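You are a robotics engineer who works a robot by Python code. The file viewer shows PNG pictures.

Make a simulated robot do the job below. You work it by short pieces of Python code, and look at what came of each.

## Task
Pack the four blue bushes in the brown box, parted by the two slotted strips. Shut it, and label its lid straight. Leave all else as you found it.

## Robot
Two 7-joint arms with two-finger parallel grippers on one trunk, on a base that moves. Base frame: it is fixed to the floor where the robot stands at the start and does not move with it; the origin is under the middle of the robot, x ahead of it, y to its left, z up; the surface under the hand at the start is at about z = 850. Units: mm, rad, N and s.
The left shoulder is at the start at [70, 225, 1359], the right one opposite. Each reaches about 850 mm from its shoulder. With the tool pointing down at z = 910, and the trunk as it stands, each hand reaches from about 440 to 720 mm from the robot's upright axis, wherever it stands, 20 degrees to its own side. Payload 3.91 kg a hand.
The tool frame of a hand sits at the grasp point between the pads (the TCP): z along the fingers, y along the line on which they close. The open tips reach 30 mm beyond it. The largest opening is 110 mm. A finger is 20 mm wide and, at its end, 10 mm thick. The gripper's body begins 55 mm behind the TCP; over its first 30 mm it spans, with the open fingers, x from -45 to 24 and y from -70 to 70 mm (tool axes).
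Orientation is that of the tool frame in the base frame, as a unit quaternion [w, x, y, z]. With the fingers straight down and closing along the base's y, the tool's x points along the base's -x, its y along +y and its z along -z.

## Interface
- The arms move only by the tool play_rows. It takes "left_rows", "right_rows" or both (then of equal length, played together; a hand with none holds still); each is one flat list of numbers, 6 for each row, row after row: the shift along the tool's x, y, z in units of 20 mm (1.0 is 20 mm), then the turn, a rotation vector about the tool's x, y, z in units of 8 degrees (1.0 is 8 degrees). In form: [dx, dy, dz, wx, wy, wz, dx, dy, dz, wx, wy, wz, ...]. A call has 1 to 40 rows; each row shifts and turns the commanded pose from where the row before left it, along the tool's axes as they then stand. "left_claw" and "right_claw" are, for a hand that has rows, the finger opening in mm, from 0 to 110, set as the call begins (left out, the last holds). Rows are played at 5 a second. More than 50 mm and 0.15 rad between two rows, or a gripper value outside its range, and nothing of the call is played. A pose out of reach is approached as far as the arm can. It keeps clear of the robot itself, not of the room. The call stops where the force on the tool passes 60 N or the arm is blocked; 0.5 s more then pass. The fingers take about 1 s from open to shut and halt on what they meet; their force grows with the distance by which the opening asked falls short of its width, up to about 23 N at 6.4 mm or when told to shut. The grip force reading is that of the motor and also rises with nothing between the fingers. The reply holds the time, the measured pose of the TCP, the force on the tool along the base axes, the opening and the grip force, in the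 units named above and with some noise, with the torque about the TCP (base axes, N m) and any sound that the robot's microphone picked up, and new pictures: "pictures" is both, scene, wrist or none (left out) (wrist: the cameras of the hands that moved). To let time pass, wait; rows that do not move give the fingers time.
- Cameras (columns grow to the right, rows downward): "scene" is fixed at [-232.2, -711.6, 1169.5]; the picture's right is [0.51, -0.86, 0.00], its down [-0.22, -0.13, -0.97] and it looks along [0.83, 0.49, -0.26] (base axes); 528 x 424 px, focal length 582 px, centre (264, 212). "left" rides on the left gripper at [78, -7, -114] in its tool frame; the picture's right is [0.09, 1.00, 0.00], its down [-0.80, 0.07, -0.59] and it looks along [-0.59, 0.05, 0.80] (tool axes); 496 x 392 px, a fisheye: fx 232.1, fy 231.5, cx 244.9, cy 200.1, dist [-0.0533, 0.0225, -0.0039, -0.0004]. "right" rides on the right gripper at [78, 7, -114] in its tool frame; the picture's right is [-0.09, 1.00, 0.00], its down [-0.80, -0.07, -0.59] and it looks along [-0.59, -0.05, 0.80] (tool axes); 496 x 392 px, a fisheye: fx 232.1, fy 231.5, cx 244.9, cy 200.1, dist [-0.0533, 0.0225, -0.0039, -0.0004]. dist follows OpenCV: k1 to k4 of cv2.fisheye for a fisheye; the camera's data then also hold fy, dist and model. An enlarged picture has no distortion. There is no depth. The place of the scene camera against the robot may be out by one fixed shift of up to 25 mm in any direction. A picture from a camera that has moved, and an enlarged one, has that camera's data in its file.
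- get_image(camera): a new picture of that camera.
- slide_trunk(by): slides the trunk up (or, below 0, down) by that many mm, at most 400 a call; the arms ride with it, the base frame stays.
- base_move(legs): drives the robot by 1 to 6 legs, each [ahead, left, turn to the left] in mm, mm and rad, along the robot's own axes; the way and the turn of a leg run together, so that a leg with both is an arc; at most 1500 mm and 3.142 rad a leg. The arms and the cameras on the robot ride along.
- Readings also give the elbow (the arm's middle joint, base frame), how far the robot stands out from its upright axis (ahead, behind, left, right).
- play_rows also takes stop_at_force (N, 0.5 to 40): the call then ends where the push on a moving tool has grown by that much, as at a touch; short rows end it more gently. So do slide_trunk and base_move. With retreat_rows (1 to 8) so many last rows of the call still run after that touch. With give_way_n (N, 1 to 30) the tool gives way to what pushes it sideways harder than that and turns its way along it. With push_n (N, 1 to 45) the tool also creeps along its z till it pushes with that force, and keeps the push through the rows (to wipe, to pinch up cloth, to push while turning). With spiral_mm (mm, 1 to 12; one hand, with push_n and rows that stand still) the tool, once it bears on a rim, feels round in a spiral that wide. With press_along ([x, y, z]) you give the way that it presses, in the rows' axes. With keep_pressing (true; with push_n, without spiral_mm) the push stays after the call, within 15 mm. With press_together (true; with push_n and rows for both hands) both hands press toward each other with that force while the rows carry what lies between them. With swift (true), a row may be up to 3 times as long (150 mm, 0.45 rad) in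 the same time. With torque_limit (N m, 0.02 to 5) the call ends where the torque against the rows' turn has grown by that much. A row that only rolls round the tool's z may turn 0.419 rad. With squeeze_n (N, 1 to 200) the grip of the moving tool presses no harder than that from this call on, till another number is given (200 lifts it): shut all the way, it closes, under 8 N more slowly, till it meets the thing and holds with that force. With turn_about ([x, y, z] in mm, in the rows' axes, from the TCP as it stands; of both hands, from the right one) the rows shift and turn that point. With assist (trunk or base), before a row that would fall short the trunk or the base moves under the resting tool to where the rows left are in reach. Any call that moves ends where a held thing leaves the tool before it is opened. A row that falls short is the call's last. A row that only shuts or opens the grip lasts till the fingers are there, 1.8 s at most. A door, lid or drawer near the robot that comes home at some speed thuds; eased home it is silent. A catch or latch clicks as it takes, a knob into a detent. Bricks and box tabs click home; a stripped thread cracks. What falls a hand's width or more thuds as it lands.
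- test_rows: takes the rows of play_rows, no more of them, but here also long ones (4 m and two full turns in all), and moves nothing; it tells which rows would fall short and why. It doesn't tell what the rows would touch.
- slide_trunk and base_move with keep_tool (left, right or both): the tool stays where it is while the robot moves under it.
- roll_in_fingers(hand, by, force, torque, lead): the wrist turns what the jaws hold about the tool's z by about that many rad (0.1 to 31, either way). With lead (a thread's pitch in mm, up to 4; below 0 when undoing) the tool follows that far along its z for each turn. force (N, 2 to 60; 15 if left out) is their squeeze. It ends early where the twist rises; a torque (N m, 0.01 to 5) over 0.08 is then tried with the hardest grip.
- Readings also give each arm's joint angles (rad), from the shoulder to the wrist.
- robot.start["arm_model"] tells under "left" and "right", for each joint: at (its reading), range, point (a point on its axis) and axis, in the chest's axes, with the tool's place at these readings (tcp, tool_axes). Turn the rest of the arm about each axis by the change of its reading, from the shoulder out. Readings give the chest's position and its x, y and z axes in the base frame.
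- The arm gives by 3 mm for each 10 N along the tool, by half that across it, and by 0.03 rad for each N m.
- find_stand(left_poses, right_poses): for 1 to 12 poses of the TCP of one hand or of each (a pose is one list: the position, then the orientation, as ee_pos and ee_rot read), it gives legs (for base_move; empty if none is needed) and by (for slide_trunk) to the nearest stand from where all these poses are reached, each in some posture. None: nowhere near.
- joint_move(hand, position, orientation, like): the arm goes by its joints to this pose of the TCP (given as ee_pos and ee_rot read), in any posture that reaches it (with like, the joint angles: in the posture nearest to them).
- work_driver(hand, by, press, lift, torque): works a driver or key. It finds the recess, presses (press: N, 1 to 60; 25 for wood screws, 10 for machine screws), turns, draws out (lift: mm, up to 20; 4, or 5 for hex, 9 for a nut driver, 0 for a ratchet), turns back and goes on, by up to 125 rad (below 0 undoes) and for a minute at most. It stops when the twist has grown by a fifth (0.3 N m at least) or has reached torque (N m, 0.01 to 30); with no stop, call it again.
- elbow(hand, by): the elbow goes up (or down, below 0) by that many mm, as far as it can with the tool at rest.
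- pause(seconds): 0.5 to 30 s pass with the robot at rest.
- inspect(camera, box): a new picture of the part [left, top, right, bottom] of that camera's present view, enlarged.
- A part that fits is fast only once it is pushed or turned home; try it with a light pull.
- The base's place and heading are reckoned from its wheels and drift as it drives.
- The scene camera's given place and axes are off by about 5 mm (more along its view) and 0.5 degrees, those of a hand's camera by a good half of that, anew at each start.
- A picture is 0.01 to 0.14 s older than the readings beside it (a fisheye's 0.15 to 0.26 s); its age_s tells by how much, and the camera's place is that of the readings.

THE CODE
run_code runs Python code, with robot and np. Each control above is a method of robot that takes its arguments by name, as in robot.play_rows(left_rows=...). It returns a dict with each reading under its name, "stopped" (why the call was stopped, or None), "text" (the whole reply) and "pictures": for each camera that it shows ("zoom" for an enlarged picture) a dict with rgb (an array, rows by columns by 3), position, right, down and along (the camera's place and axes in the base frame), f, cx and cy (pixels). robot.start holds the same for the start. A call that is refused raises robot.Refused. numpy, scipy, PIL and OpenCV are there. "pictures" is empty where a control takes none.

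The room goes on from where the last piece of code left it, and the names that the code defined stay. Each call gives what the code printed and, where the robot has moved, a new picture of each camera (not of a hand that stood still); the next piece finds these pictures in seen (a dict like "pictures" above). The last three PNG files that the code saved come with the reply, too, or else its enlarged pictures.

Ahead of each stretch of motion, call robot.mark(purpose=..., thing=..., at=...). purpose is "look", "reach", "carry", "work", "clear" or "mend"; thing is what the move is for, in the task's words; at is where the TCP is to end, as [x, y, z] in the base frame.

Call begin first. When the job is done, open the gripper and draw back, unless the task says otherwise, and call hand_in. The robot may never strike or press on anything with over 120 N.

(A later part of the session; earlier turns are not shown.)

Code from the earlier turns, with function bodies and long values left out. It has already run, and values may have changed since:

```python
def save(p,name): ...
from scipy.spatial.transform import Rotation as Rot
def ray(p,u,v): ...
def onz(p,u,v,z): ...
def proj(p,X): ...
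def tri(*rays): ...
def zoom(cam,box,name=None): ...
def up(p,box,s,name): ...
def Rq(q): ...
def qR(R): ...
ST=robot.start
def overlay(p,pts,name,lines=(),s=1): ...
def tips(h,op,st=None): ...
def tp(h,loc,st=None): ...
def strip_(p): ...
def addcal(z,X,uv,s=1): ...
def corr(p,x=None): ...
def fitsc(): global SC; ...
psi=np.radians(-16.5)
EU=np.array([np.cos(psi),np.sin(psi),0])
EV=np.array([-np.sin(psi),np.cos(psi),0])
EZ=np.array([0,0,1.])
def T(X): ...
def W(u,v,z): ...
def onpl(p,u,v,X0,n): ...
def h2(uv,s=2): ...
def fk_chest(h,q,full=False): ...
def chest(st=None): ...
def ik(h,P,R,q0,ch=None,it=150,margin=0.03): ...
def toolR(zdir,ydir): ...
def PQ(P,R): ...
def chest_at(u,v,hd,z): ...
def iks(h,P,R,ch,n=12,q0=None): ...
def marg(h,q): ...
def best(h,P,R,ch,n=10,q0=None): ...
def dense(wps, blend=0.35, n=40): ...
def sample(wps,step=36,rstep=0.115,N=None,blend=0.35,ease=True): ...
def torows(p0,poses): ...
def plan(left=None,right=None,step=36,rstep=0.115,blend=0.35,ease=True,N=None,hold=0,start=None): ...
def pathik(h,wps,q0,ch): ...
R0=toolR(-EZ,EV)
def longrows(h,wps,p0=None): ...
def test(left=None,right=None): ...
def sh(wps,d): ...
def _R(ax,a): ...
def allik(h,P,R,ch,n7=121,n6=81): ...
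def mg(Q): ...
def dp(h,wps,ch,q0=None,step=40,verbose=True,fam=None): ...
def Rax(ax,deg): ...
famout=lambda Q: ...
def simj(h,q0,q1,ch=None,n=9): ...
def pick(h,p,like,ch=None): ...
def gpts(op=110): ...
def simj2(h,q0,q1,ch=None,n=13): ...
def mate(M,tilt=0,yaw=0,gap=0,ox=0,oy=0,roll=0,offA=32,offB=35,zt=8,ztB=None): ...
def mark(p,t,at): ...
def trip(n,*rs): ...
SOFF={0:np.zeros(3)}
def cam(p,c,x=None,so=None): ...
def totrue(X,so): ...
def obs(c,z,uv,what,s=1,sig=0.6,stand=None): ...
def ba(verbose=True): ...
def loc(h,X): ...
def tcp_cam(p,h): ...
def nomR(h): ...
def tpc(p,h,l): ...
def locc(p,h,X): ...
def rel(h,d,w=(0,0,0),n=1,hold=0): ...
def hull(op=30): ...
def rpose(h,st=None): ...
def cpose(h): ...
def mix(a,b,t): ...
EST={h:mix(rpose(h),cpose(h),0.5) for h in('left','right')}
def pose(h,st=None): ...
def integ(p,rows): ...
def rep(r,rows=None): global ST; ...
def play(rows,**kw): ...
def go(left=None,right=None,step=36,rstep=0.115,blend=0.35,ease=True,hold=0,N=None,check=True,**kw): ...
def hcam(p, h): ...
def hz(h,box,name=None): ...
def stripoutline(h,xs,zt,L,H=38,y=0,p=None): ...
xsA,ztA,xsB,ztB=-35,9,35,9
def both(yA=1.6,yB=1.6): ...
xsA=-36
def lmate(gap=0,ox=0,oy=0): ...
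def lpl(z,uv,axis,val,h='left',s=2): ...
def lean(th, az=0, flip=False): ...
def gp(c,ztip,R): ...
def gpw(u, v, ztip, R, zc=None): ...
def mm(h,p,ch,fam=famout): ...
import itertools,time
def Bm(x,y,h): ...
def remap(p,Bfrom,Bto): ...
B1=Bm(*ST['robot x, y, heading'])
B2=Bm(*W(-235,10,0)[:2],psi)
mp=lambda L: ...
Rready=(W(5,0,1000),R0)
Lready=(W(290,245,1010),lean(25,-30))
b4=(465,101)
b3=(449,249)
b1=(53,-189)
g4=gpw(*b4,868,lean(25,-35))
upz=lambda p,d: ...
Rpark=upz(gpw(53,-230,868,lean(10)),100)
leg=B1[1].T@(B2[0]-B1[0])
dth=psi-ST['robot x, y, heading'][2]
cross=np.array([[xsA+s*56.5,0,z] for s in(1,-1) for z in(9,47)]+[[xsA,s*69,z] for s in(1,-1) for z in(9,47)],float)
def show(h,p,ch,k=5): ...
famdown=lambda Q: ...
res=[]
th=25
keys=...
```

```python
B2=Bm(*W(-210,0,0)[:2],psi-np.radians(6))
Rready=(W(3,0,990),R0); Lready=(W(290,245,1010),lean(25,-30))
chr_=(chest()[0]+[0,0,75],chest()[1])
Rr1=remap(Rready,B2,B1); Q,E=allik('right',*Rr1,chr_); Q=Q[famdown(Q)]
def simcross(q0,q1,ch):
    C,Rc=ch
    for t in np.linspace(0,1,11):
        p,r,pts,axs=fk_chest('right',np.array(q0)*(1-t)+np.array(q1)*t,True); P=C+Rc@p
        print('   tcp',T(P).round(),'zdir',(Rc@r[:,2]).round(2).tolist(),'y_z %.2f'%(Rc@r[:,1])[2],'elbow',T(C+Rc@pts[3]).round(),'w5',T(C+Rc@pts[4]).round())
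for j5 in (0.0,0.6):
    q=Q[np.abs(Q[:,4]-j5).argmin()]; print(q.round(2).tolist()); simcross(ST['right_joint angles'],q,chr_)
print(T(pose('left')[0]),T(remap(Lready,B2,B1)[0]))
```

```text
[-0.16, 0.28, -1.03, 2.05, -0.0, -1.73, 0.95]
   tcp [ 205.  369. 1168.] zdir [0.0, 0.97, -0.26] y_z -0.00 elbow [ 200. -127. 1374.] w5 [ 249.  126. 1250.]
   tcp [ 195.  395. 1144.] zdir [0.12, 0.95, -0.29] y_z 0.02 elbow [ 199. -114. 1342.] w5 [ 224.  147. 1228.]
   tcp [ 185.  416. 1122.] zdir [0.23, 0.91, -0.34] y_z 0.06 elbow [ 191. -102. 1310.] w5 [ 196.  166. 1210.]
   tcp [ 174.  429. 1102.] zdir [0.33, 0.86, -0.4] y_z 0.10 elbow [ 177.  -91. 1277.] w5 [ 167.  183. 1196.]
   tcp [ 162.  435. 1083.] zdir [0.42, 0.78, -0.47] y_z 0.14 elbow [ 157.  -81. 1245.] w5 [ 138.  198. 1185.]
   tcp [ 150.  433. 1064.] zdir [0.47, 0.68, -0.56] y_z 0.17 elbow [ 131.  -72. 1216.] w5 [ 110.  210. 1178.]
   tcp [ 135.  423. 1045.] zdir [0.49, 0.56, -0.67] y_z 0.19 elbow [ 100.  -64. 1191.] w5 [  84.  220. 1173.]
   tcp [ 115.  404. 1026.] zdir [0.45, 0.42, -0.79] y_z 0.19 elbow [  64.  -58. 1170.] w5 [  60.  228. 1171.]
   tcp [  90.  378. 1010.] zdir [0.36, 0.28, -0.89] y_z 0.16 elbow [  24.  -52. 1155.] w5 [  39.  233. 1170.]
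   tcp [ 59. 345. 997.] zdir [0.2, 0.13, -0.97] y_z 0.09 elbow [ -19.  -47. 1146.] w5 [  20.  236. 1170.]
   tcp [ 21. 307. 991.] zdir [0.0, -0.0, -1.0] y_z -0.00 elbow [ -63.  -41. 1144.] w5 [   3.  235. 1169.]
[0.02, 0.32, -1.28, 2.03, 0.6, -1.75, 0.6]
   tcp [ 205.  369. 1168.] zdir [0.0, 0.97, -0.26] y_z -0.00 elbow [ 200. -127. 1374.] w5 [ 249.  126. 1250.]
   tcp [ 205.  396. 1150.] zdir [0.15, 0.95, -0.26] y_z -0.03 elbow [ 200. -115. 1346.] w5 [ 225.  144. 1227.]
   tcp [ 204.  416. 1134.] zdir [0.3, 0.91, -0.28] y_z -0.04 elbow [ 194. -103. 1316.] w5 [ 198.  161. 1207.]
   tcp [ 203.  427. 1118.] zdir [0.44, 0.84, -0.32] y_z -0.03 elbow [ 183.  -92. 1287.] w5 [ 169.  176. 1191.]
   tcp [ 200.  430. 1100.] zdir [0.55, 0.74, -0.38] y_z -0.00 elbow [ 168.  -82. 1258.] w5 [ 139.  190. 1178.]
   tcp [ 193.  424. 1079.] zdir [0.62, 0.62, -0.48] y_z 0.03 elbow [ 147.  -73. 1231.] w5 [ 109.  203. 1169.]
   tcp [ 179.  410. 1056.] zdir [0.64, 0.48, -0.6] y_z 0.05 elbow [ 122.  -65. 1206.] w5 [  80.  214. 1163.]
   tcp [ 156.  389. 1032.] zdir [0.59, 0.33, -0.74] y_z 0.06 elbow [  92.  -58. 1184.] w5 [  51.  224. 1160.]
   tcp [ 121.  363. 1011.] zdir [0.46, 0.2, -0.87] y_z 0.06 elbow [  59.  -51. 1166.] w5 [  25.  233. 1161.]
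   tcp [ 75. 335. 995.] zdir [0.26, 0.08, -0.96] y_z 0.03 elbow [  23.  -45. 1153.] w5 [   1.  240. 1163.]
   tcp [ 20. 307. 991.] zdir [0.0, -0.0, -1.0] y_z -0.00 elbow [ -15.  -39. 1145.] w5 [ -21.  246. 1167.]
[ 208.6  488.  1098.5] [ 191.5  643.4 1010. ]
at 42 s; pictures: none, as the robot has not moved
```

```python
def resync():
    for h in('left','right'): EST[h]=mix(rpose(h),cpose(h),0.5)
mark('carry','cross of strips',pose('right')[0]+[0,0,75])
r=rep(robot.slide_trunk(by=75)); print(r['chest position'],r['robot x, y, heading'])
B1=Bm(*ST['robot x, y, heading'])
trip_=[Lready,upz(g4,60),g4,upz(g4,50),(W(280,240,980),lean(25,-15)),(W(45,205,975),lean(25)),upz(gpw(70,36,874,lean(25)),65),gpw(94,36,874,lean(25))]
test(left=mp(trip_[:6]))
Ll=remap(Lready,B2,B1); show('left',Ll,chest(),8)
```

```text
t 43.4 stopped None
  left T [ 207.8  489.6 1173.5] dev 75.0 z [0.274, -0.926, 0.261] y [0.073, -0.25, -0.965] F [-1.1  0.7 -0.2] open 13.6 grip 0.0 q [0.32, 0.9, -0.64, 1.53, -0.79, 1.18, 1.98]
  right T [ 209.1  367.3 1166.8] dev 73.4 z [-0.272, 0.928, -0.253] y [-0.96, -0.281, 0.001] F [-0.2 -0.5 -0.2] open 2.1 grip 23.0 q [1.28, 0.9, -1.89, 1.95, -0.03, 0.41, 1.03]
[256.0, 1.2, 1433.9] [248.8, 3.0, -0.003]
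every row is in reach
   left [0.08, -0.0, 0.56, 1.72, -1.46, -1.25, 0.51] elbow rel [ 107.  238. -298.] m 0.00
   left [0.12, -0.13, 0.67, 1.73, -1.43, -1.35, 0.35] elbow rel [ 118.  203. -295.] m 0.03
   left [0.01, 0.24, 0.35, 1.74, -1.4, -1.05, 0.72] elbow rel [  88.  305. -290.] m 0.06
   left [-0.03, 0.57, 0.08, 1.77, -1.24, -0.8, 0.95] elbow rel [  80.  391. -252.] m 0.22
   left [0.04, 0.88, -0.21, 1.8, -1.06, -0.6, 1.15] elbow rel [  93.  456. -194.] m 0.41
   left [0.63, 1.23, -1.1, 1.84, -0.74, -0.36, 1.45] elbow rel [143. 505. -88.] m 0.67
   left [1.66, -0.39, 2.32, 1.82, 0.96, -0.51, 2.9] elbow rel [350. 128.  12.] m 0.01
   left [-1.11, 2.55, 0.03, 1.88, 0.09, -0.18, 2.15] elbow rel [299. 396.  92.] m 0.02
at 43 s; pictures: scene, right, left
```

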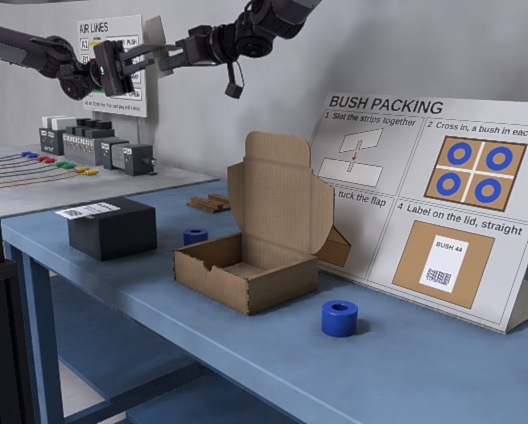

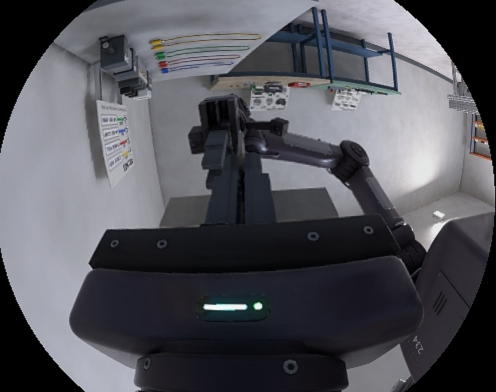

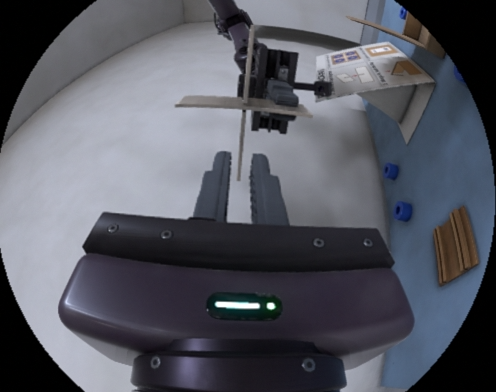

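```python
Lready=(W(300,250,1000),lean(25,-25)); Ll=remap(Lready,B2,B1)
P,R=pose('left')
mark('reach','blue bush',Ll[0])
go(left=[Ll],left_claw=72)
Rr1=remap(Rready,B2,B1); Q,E=allik('right',*Rr1,chest()); Q=Q[famdown(Q)]; q=Q[np.abs(Q[:,4]-0.0).argmin()]
mark('carry','cross of strips',Rr1[0])
r=rep(robot.joint_move(hand='right',position=[float(x) for x in Rr1[0]],orientation=[float(x) for x in qR(Rr1[1])],like=[float(x) for x in q]))
EST['right']=mix(EST['right'],Rr1,0.5)
```

```text
t 47.4 stopped None
  left T [ 199.2  651.3 1000.3] dev 2.1 z [0.423, -0.02, -0.906] y [0.048, 0.999, 0.0] F [0.5 0.7 0.1] open 72.3 grip 0.0 q [0.58, 1.2, -1.05, 1.81, -0.73, -0.4, 1.48]
t 51.7 stopped None
  left T [ 199.3  651.2 1000.2] dev 1.5 z [0.423, -0.021, -0.906] y [0.048, 0.999, -0.0] F [ 0.3 -0.   0.1] open 72.3 grip 0.0 q [0.58, 1.2, -1.05, 1.8, -0.73, -0.4, 1.48]
  right T [ 18.8 308.7 990.6] dev 265.9 z [-0.002, 0.002, -1.0] y [-0.378, 0.926, 0.002] F [-0.3  0.   0.3] open 2.1 grip 23.3 q [-0.16, 0.27, -1.04, 2.05, 0.0, -1.73, 0.96]
at 52 s; pictures: scene, right, left
```

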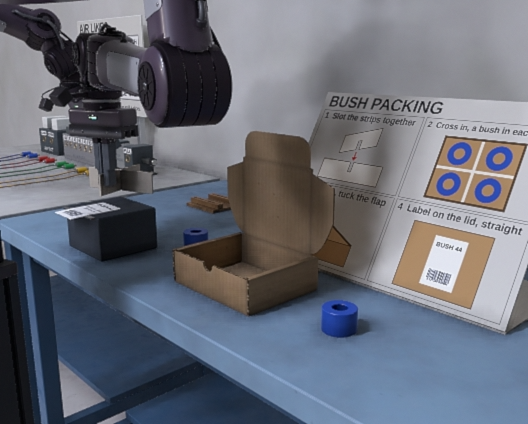

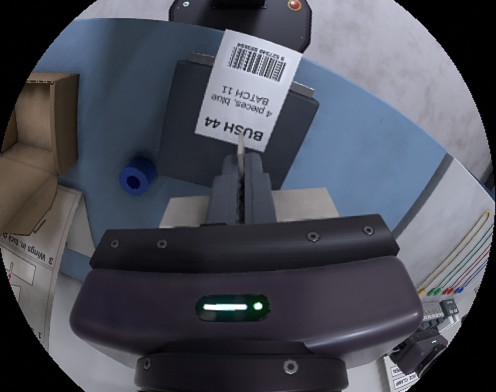

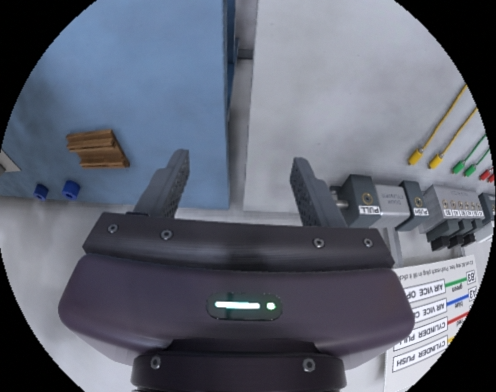

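```python
zlb2=zoom('right',[170,10,330,170],'a.png'); zlb2h=hcam(zlb2,'right')
def twist(Bf,Bt):
    D=Bf[1].T@(Bt[0]-Bf[0]); th=Rot.from_matrix(Bf[1].T@Bt[1]).as_rotvec()[2]
    if abs(th)<1e-4: return [float(D[0]),float(D[1]),0.]
    V=np.array([[np.sin(th),-(1-np.cos(th))],[1-np.cos(th),np.sin(th)]])/th; a=np.linalg.solve(V,D[:2]); return [float(a[0]),float(a[1]),float(th)]
def arc(Bf,leg,t):
    th=leg[2]*t
    V=np.array([[np.sin(th),-(1-np.cos(th))],[1-np.cos(th),np.sin(th)]])/th if abs(th)>1e-6 else np.eye(2)
    return (Bf[0]+Bf[1]@np.r_[V@np.array(leg[:2])*t,0],Bf[1]@Rax(EZ,np.degrees(th)))
B1=Bm(*ST['robot x, y, heading']); leg=twist(B1,B2); print(leg)
for t in np.linspace(0,1,7):
    Bt=arc(B1,leg,t); P,R=remap(pose('right'),B1,Bt); Pl,Rl=remap(pose('left'),B1,Bt)
    print(T(Bt[0]).round(),T(P).round(),np.array([T(P+R@c) for c in cross]).max(0).round(),T(Pl).round())
```

```text
[-52.67367008923959, -224.41261321506607, -0.389699081698724]
[-178.  227.    0.] [ 19. 308. 990.] [105. 386. 981.] [ 199.  651. 1000.]
[-177.  188.    0.] [ 25. 257. 990.] [112. 334. 981.] [ 227.  587. 1000.]
[-179.  150.    0.] [ 27. 205. 990.] [116. 281. 981.] [ 250.  522. 1000.]
[-183.  112.    0.] [ 26. 154. 990.] [117. 228. 981.] [ 269.  455. 1000.]
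[-189.   74.    0.] [ 22. 102. 990.] [113. 175. 981.] [ 284.  387. 1000.]
[-199.   37.    0.] [ 14.  51. 990.] [106. 122. 981.] [ 294.  319. 1000.]
[-210.    0.    0.] [  3.   1. 990.] [ 96.  70. 981.] [ 300.  249. 1000.]
at 52 s; pictures: a.png
```

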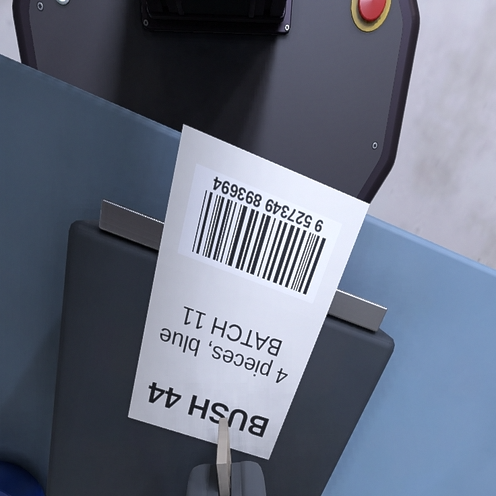

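```python
for n,uv in [('lFR',(183,124)),('lFL',(369,204)),('lBL',(269,459)),('lBR',(128,417))]:
    obs('right',zlb2,uv,n); print(n,T(onz(zlb2h,*uv,925)))
print('bar',[T(onz(zlb2h,*uv,924)) for uv in [(102,200),(99,224),(387,308),(378,331)]])
B2=Bm(*W(-215,0,0)[:2],psi-np.radians(6)); leg=twist(B1,B2)
mark('carry','cross of strips',remap(pose('right'),B1,B2)[0])
r=rep(robot.base_move(legs=[leg])); print(r['robot x, y, heading'],T([*r['robot x, y, heading'][:2],0]),r['chest position'])
STAND=2; SOFF[2]=np.zeros(3)
zb2=zoom('right',[100,20,390,235],'a.png'); zb2h=hcam(zb2,'right')
zsb=zoom('scene',[160,150,340,320],'b.png')
```

```text
lFR [-72.  266.1 925. ]
lFL [-71.9 326.1 925. ]
lBL [ 18.2 326.4 925. ]
lBR [ 18.2 266.  925. ]
bar [array([-47.5, 246.1, 924. ]), array([-41.1, 246. , 924. ]), array([-47.8, 346.2, 924. ]), array([-40.2, 346.8, 924. ])]
t 53.9 stopped None
  left T [ 297.6  249.6 1001.3] dev 413.5 z [0.386, -0.18, -0.905] y [0.425, 0.905, 0.001] F [ 0.5 -0.6 -0.8] open 72.3 grip 0.0 q [0.58, 1.2, -1.05, 1.8, -0.74, -0.4, 1.48]
  right T [ -0.1   3.  990.2] dev 305.8 z [0.001, 0.003, -1.0] y [-0.0, 1.0, 0.003] F [-0.7  0.2  0.2] open 2.1 grip 22.8 q [-0.16, 0.28, -1.05, 2.05, 0.0, -1.73, 0.96]
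[152.3, -204.8, -0.389] [-211.5    0.2    0. ] [155.7, -206.0, 1434.0]
at 54 s; pictures: scene, right, left, a.png, b.png
```

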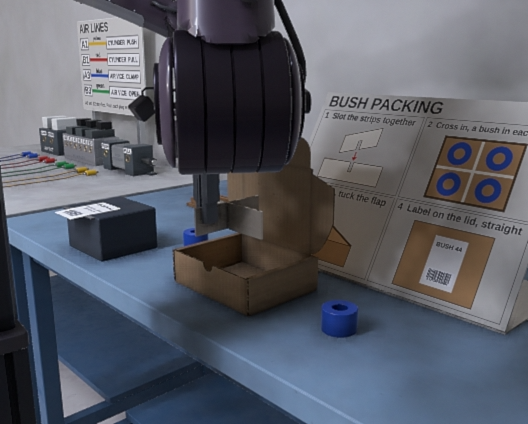

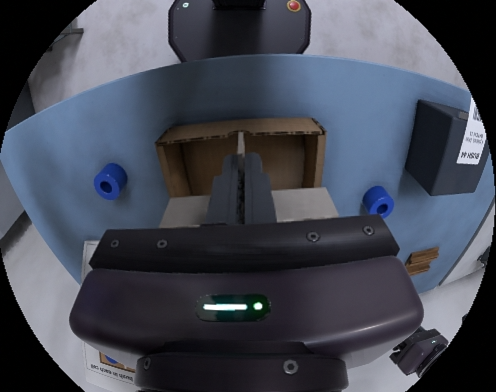

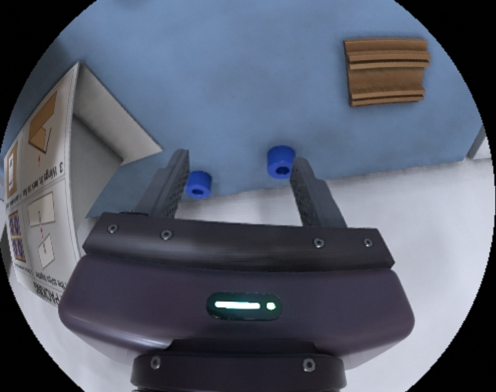

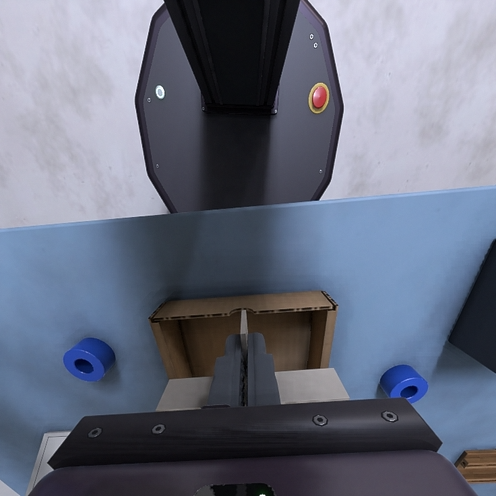

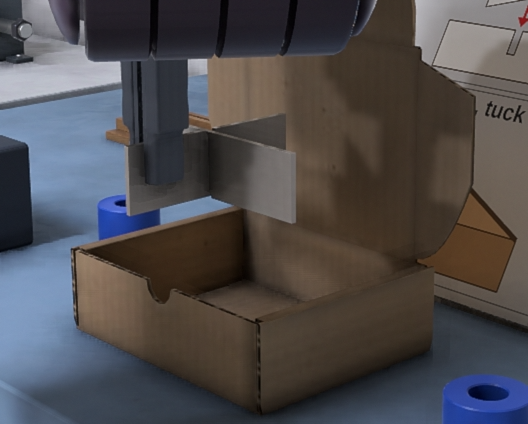

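```python
zc1=zoom('right',[150,105,250,205]); zc2=zoom('right',[245,105,345,205])
zc1h=hcam(zc1,'right'); zc2h=hcam(zc2,'right')
def boxlines(c=(0,0),a=0,z=900):
    Rr=Rax(EZ,a); f=lambda u,v,z:W(c[0],c[1],0)+Rr@(u*EU+v*EV)+z*EZ
    return [[f(0,-83.8,z),f(0,83.8,z),f(129,83.8,z),f(129,-83.8,z),f(0,-83.8,z)],[f(3,-75.5,z),f(3,75.5,z),f(126,75.5,z),f(126,-75.5,z),f(3,-75.5,z)]]
def Bline(ang=0):
    P,R=EST['right']; d=R@np.array([np.sin(np.radians(ang)),np.cos(np.radians(ang)),0]); c=P+R@np.array([xsA+1.5,0,0])
    return [c+d*s+R[:,2]*z for s,z in[(-69,9),(-69,47),(69,47),(69,9),(-69,9)]]
overlay(zc1h,[],'a.png',lines=boxlines()+[Bline()],s=2); overlay(zc2h,[],'b.png',lines=boxlines()+[Bline()],s=2)
zsc=zoom('scene',[185,180,285,260]); overlay(cam(zsc,'scene'),[],'c.png',lines=[Bline(),stripoutline('right',xsA,ztA,113,y=-1.5)]+boxlines(),s=2)
```

```text
at 54 s; pictures: a.png, b.png, c.png
```

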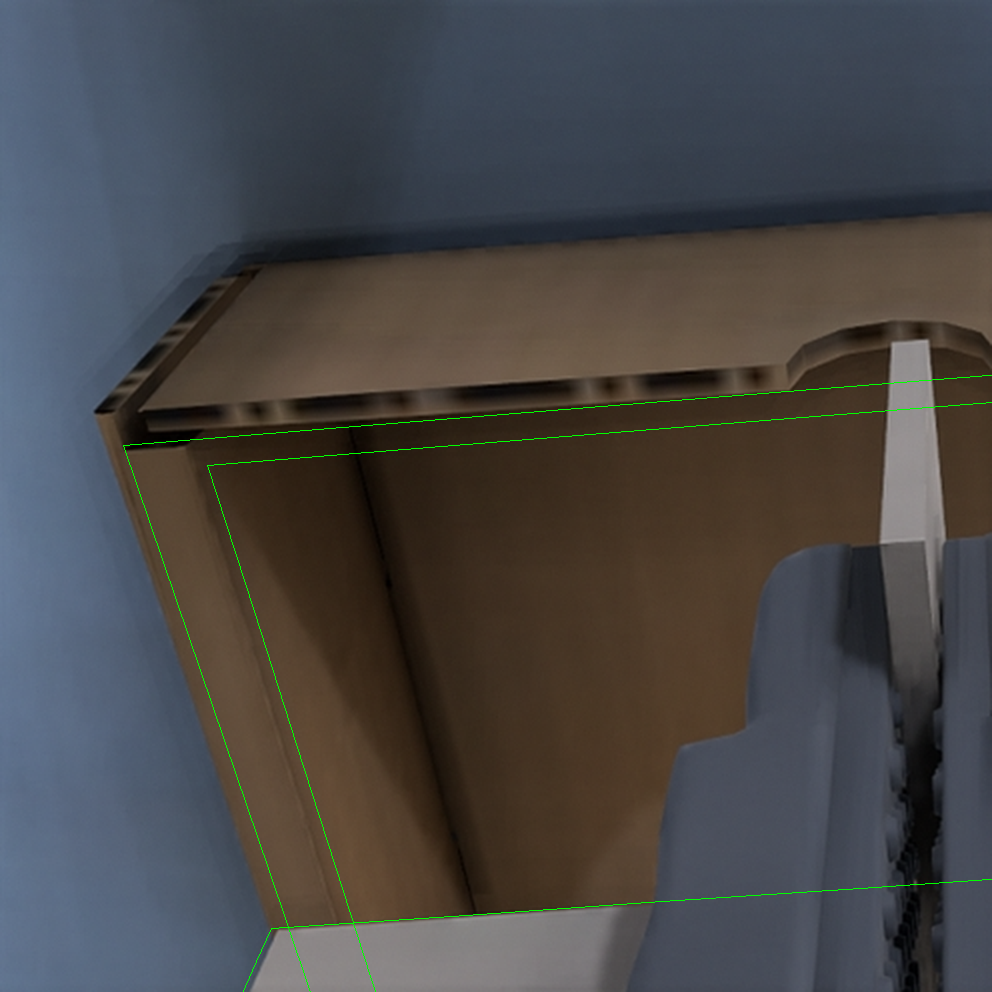

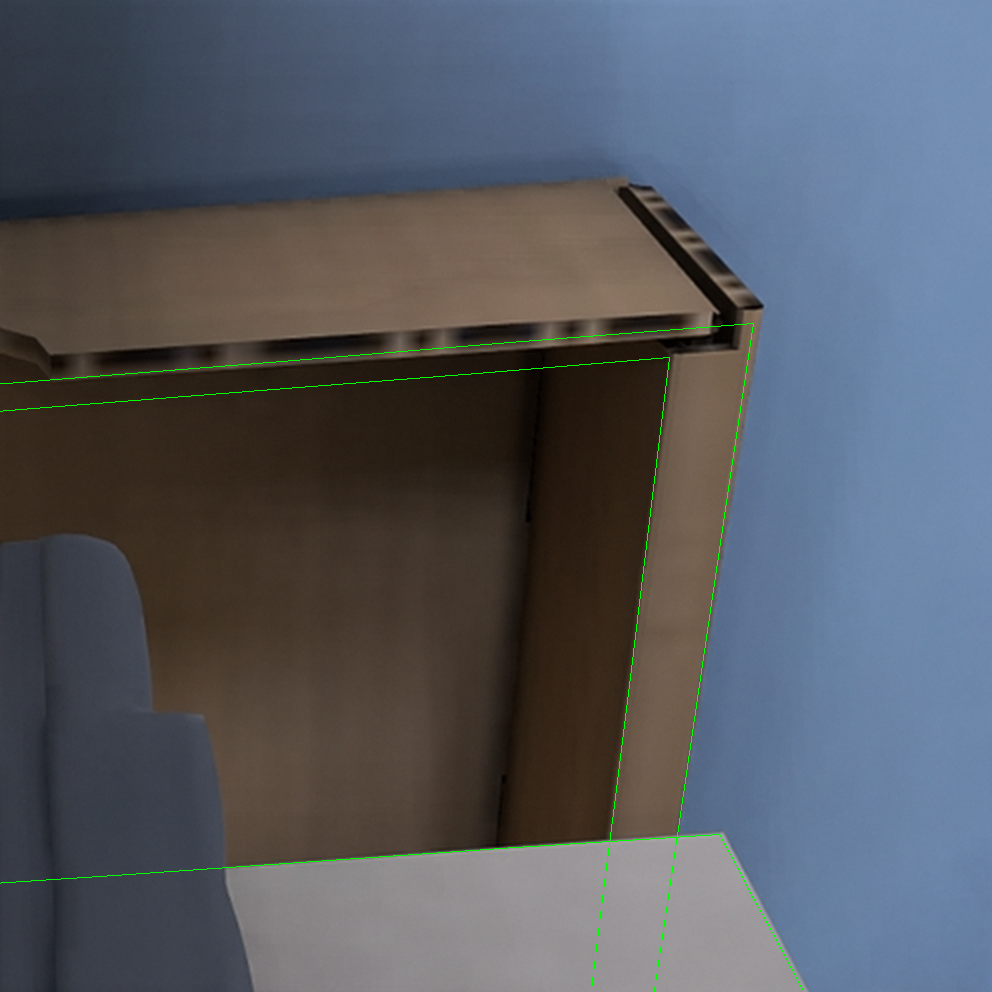

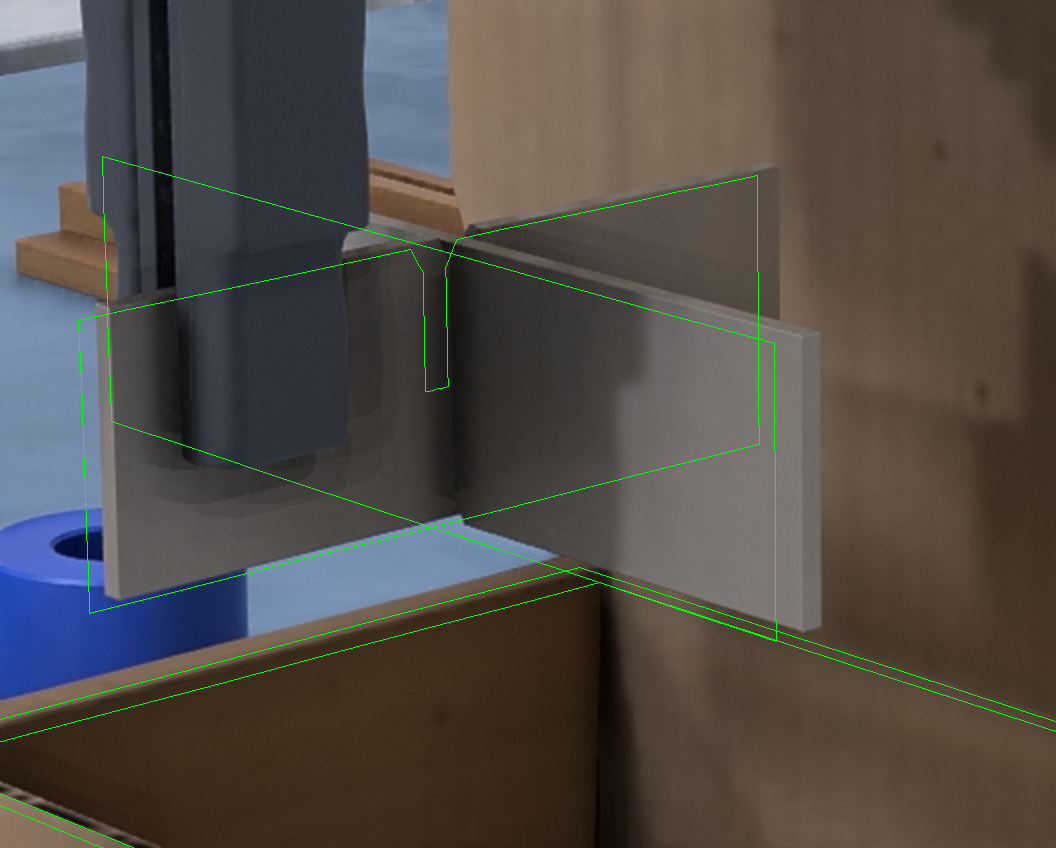

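```python
for z in (900,901.5,903):
    print(z,'FR out',T(onz(zc1h,*h2((95,413)),z)),'FL out',T(onz(zc2h,*h2((763,308)),z)),'front R',T(onz(zc1h,*h2((143,410)),z)),'front L',T(onz(zc2h,*h2((714,312)),z)))
    print('   in R',T(onz(zc1h,*h2((187,448)),z)),T(onz(zc1h,*h2((338,920)),z)),'in L',T(onz(zc2h,*h2((673,353)),z)),T(onz(zc2h,*h2((613,838)),z)))
for z in (850,851,852): print(z,'bottom R',T(onz(zc1h,*h2((243,267)),z)),'bottom L',T(onz(zc2h,*h2((652,186)),z)),'floor R',T(onz(zc1h,*h2((352,430)),z+3)),T(onz(zc1h,*h2((474,910)),z+3)),'floor L',T(onz(zc2h,*h2((543,352)),z+3)),T(onz(zc2h,*h2((498,845)),z+3)))
zb1=zoom('right',[85,155,135,205],'a.png'); zb1h=hcam(zb1,'right'); zb22=zoom('right',[355,178,403,226],'b.png'); zb22h=hcam(zb22,'right')
zsb1=zoom('scene',[295,280,383,351],'c.png')
```

```text
900 FR out [ -3.8 -85.6 900. ] FL out [ -1.5  84.6 900. ] front R [ -3.7 -80.5 900. ] front L [ -1.5  79.5 900. ]
   in R [  0.9 -77.1 900. ] [ 63.7 -77.3 900. ] in L [  2.5  75.8 900. ] [ 64.1  75.9 900. ]
901.5 FR out [ -4.3 -84.9 901.5] FL out [ -2.1  84.  901.5] front R [ -4.2 -79.8 901.5] front L [ -2.1  79.  901.5]
   in R [  0.3 -76.5 901.5] [ 62.7 -76.7 901.5] in L [  1.9  75.3 901.5] [ 63.   75.4 901.5]
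903 FR out [ -4.8 -84.2 903. ] FL out [ -2.7  83.5 903. ] front R [ -4.7 -79.1 903. ] front L [ -2.7  78.5 903. ]
   in R [ -0.3 -75.8 903. ] [ 61.6 -76.  903. ] in L [  1.3  74.8 903. ] [ 62.   74.9 903. ]
850 bottom R [ -2.9 -83.9 850. ] bottom L [  0.3  86.7 850. ] floor R [ 18.2 -74.7 853. ] [ 96.  -75.9 853. ] floor L [ 19.4  74.1 853. ] [ 96.4  73.6 853. ]
851 bottom R [ -3.2 -83.5 851. ] bottom L [ -0.   86.4 851. ] floor R [ 17.9 -74.4 854. ] [ 95.3 -75.5 854. ] floor L [ 19.   73.8 854. ] [ 95.7  73.4 854. ]
852 bottom R [ -3.5 -83.2 852. ] bottom L [ -0.3  86.1 852. ] floor R [ 17.5 -74.  855. ] [ 94.6 -75.2 855. ] floor L [ 18.6  73.6 855. ] [ 95.   73.1 855. ]
at 54 s; pictures: a.png, b.png, c.png
```

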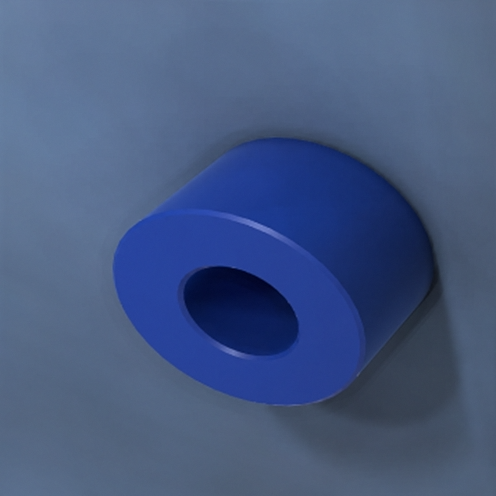

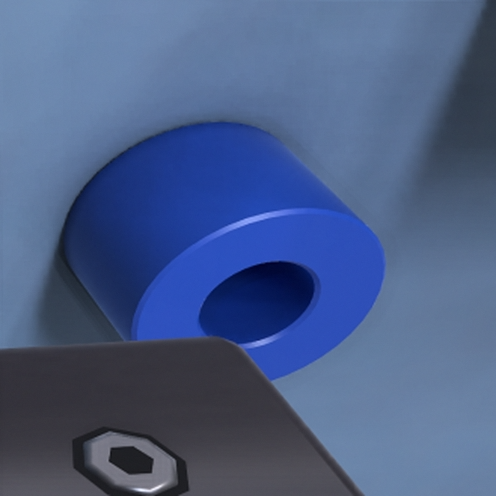

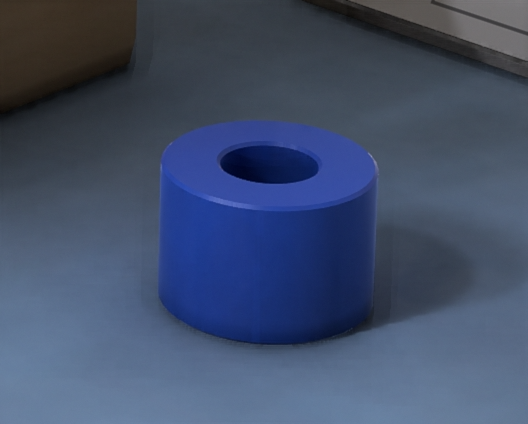

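```python
BOX=dict(c=np.array([-3.2,-0.4]),a=-0.55)
def BW(u,v,z): return W(*BOX['c'],0)+Rax(EZ,BOX['a'])@(u*EU+v*EV)+z*EZ
def BT(X): d=Rax(EZ,-BOX['a'])@(np.array(X)-W(*BOX['c'],0)); return np.array([d@EU,d@EV,d[2]])
def BR(R): return Rax(EZ,BOX['a'])@R
for zc_h,uv,n in [(zb1h,(240,310),'b1'),(zb22h,(259,302),'b2')]: print(n,T(onz(zc_h,*uv,881)))
mark('carry','cross of strips',BW(29,0,901))
go(right=[(BW(28,0,962),BR(R0)),(BW(28,0,908),BR(R0))],step=18,blend=0.3,hold=1)
zc1h=hz('right',[110,100,250,235]); zc2h=hz('right',[235,100,385,235])
overlay(zc1h,[],'a.png',lines=boxlines(BOX['c'],BOX['a'],902)+[Bline()],s=2); overlay(zc2h,[],'b.png',lines=boxlines(BOX['c'],BOX['a'],902)+[Bline()],s=2)
zsc=zoom('scene',[170,215,320,320],'c.png')
```

```text
b1 [  51.2 -184.8  881. ]
b2 [121.6 194.9 881. ]
t 55.8 stopped None
  right T [ 25.4  -0.4 908.2] dev 2.4 z [-0.001, -0.001, -1.0] y [0.009, 1.0, -0.001] F [ 0.1  0.2 -0.3] open 2.1 grip 23.7 q [-0.15, 0.22, -0.97, 1.78, 0.0, -1.51, 0.89]
at 56 s; pictures: scene, right, a.png, b.png, c.png
```

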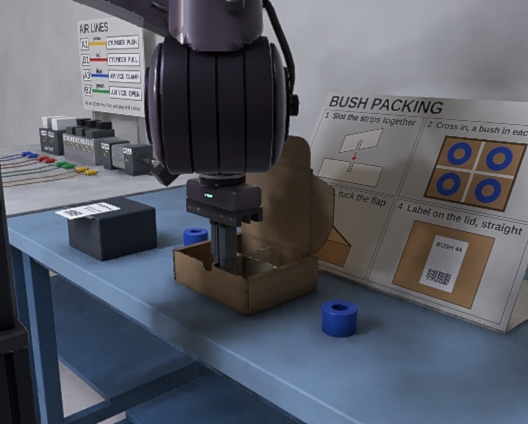

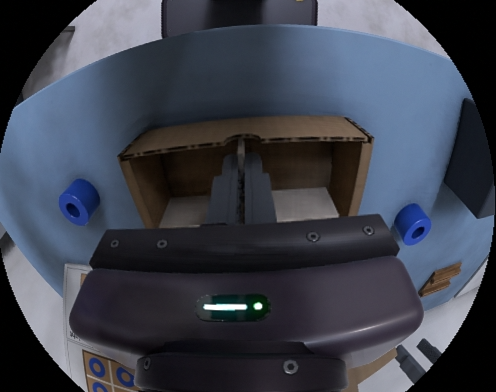

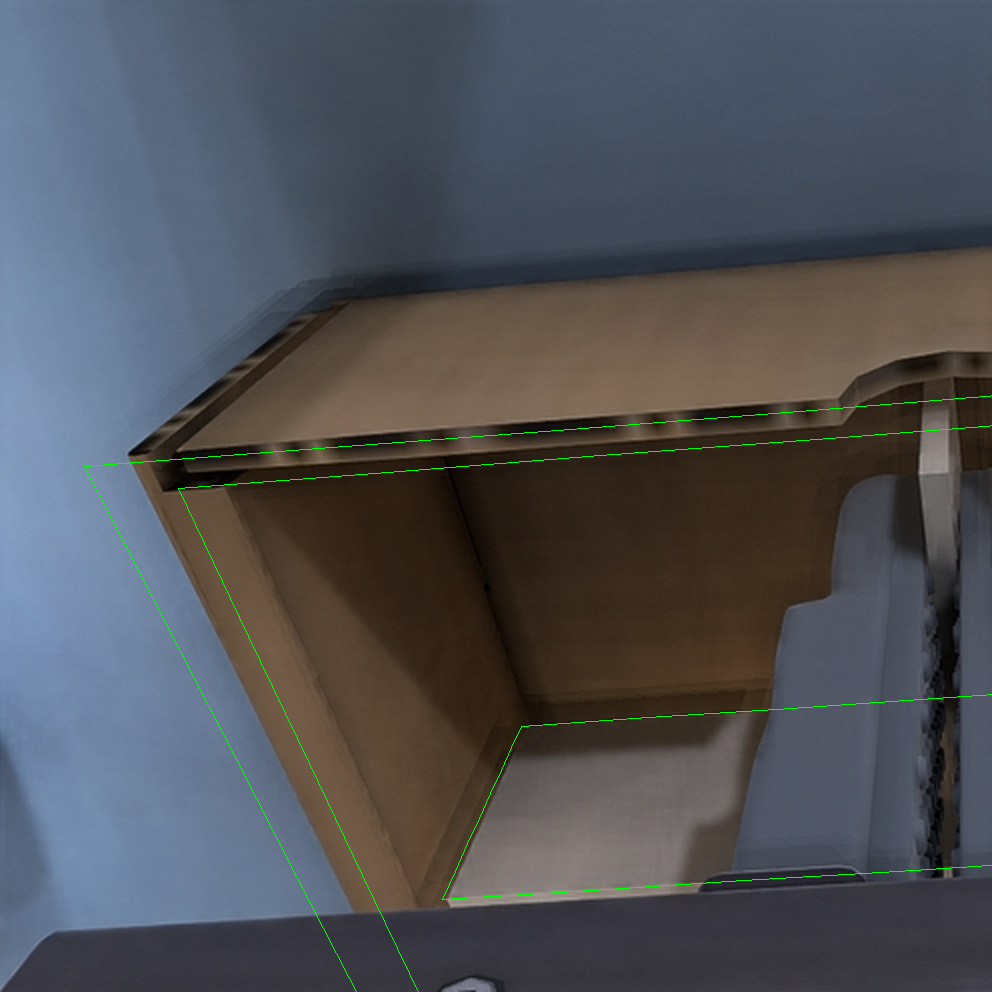

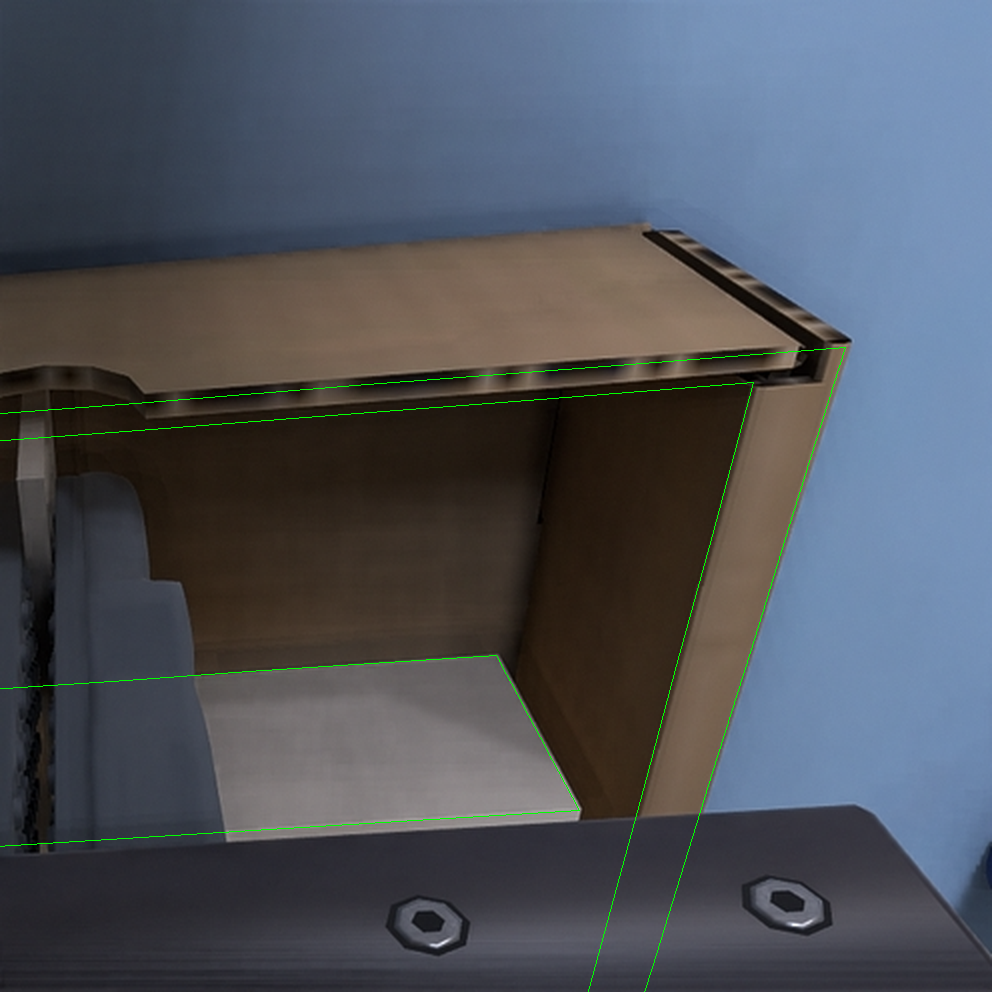

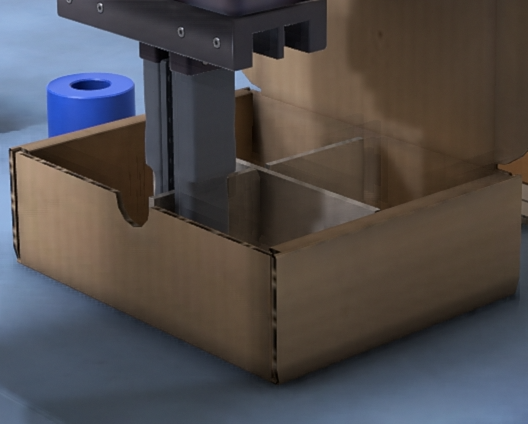

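```python
for z in (897,898.5,900,901.5):
    a=[onz(zc1h,*h2((128,455)),z),onz(zc2h,*h2((851,343)),z),onz(zc1h,*h2((226,487)),z),onz(zc1h,*h2((420,900)),z),onz(zc2h,*h2((757,386)),z),onz(zc2h,*h2((645,815)),z)]
    print(z,[loc('right',x)[:2].round(1).tolist() for x in a],'width %.1f'%np.linalg.norm(a[0]-a[1]))
for z in (847,848.5,850):
    a=[onz(zc1h,*h2((328,305)),z),onz(zc2h,*h2((679,231)),z),onz(zc1h,*h2((445,457)),z+3),onz(zc1h,*h2((522,692)),z+3),onz(zc2h,*h2((558,400)),z+3),onz(zc2h,*h2((520,660)),z+3)]
    print(z,[loc('right',x)[:2].round(1).tolist() for x in a],'width %.1f'%np.linalg.norm(a[0]-a[1]))
print(ST['right_ee_pos'],cpose('right')[0],EST['right'][0])
```

```text
897 [[27.5, -82.8], [27.0, 87.1], [23.2, -74.2], [-36.3, -73.3], [23.0, 78.5], [-38.0, 79.1]] width 169.9
898.5 [[28.1, -81.7], [27.6, 86.1], [23.9, -73.2], [-35.0, -72.4], [23.7, 77.6], [-36.6, 78.3]] width 167.9
900 [[28.7, -80.6], [28.2, 85.2], [24.5, -72.3], [-33.6, -71.4], [24.3, 76.8], [-35.2, 77.4]] width 165.8
901.5 [[29.3, -79.6], [28.8, 84.2], [25.2, -71.3], [-32.3, -70.5], [25.0, 75.9], [-33.8, 76.6]] width 163.8
847 [[26.4, -81.9], [25.1, 90.2], [4.9, -71.8], [-35.6, -72.2], [3.0, 76.2], [-43.5, 77.4]] width 172.1
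848.5 [[26.8, -81.1], [25.6, 89.5], [5.6, -71.1], [-34.6, -71.5], [3.6, 75.6], [-42.5, 76.8]] width 170.6
850 [[27.3, -80.4], [26.0, 88.8], [6.2, -70.4], [-33.6, -70.8], [4.3, 75.0], [-41.4, 76.2]] width 169.1
[380.9, -272.4, 907.8] [ 380.7 -272.1  909.4] [ 379.3 -272.6  908.2]
at 56 s; pictures: none, as the robot has not moved
```

```python
play(dict(right_rows=rel('right',[-2,2.5,3.5],[0,0,-0.3])+rel('right',[0,0,7.2],n=6)),stop_at_force=3.5)
zc1h=hz('right',[110,100,250,235]); zc2h=hz('right',[235,100,385,235])
overlay(zc1h,[],'a.png',s=2); overlay(zc2h,[],'b.png',s=2)
zsc=zoom('scene',[200,225,300,305],'c.png')
```

```text
t 57.9 stopped stopped in row 7 (right hand): the force on the tool changed by as much as was asked; the commanded pose now lies on the row's line, as far along as the tool got
  right T [ 27.9   3.1 899.3] dev 2.1 z [0.001, -0.002, -1.0] y [0.007, 1.0, -0.002] F [-0.9 -0.7  1.3] open 2.1 grip 22.9 q [-0.14, 0.22, -0.98, 1.75, 0.01, -1.49, 0.89]
   ["stopped in row 7 (right hand): the force on the tool changed by as much as was asked; the commanded pose now lies on the row's line, as far along as the tool got"]
at 58 s; pictures: scene, right, a.png, b.png, c.png
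```

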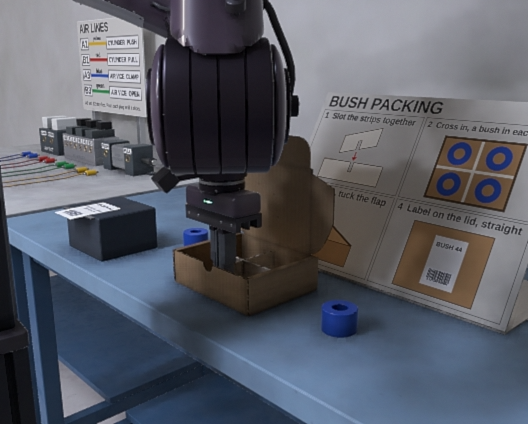

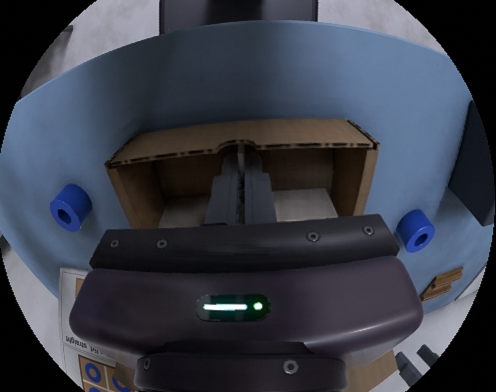

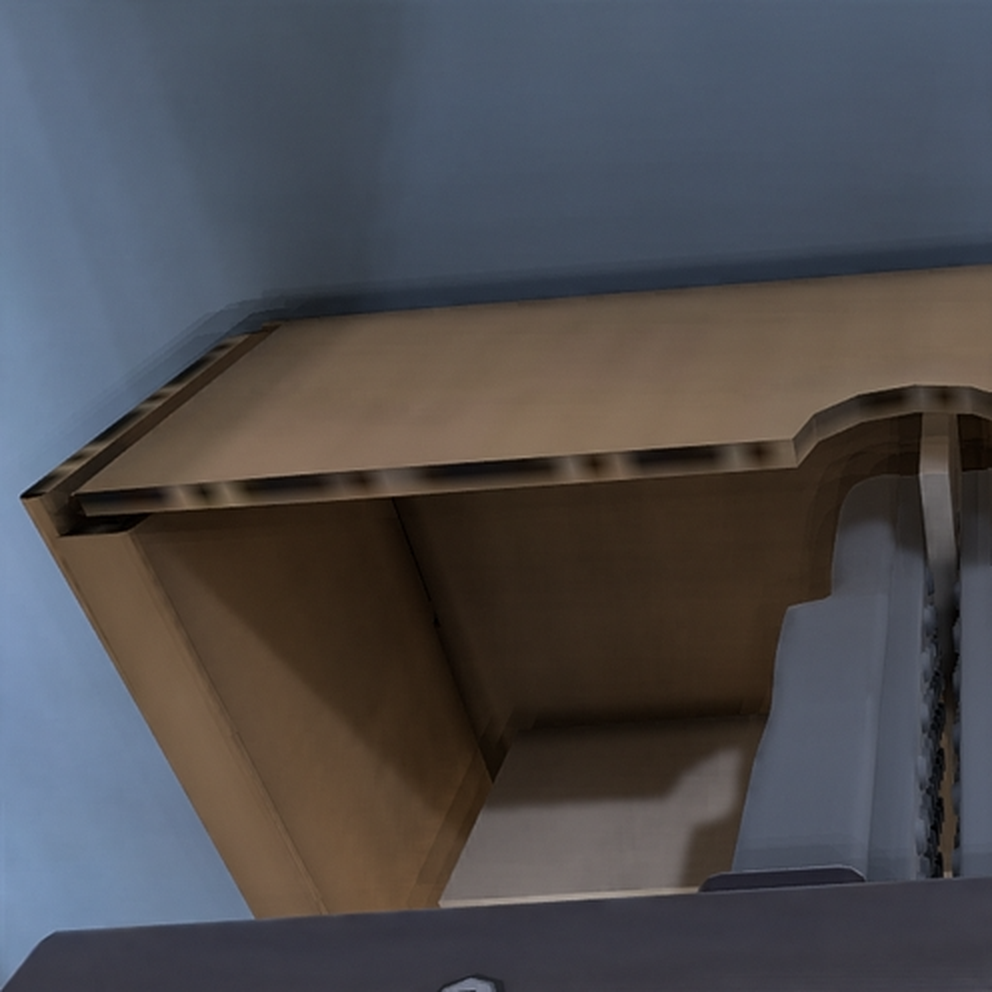

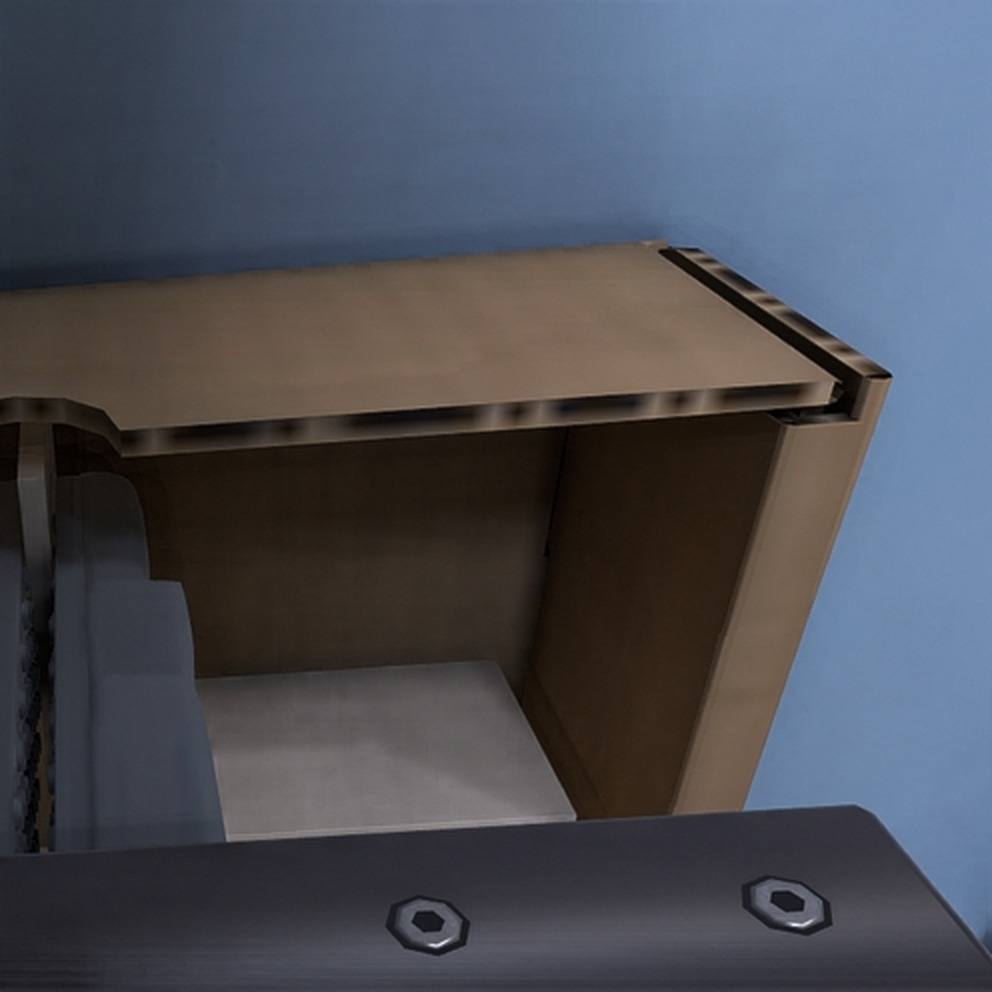

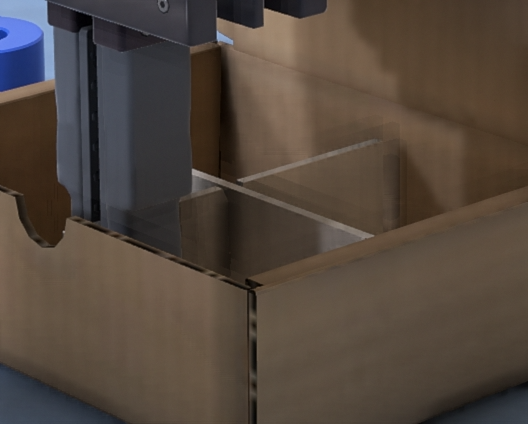

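```python
def lp(z,uv,tz,h='right',s=2): return lpl(z,uv,2,tz,h,s)
for tz in (-1,0.5):
    a=[lp(zc1h,(19,497),tz),lp(zc2h,(891,376),tz),lp(zc1h,(131,532),tz),lp(zc1h,(324,910),tz),lp(zc2h,(785,424),tz),lp(zc2h,(681,810),tz)]
    print(tz,[x[:2].round(1).tolist() for x in a],np.linalg.norm(a[0]-a[1]).round(1))
print('floor',[lp(z,uv,47)[:2].round(1).tolist() for z,uv in [(zc1h,(393,500)),(zc1h,(492,778)),(zc2h,(569,428)),(zc2h,(523,700))]])
print('B ends bottom',lp(zc1h,(517,731),47),lp(zc2h,(494,660),47),'top',lp(zc1h,(438,905),9),lp(zc2h,(576,818),9))
```

```text
-1 [[29.1, -86.3], [28.3, 84.2], [24.6, -77.4], [-26.0, -77.5], [24.1, 75.3], [-26.4, 76.5]] 170.5
0.5 [[28.5, -87.5], [27.6, 85.2], [23.9, -78.5], [-27.3, -78.6], [23.4, 76.3], [-27.8, 77.4]] 172.8
floor [[4.1, -75.6], [-44.0, -76.4], [3.5, 74.0], [-43.8, 74.6]]
B ends bottom [-35.3 -69.9  47. ] [-35.4  68.7  47. ] top [-35.4 -69.9   9. ] [-35.8  68.7   9. ]
at 58 s; pictures: none, as the robot has not moved
```

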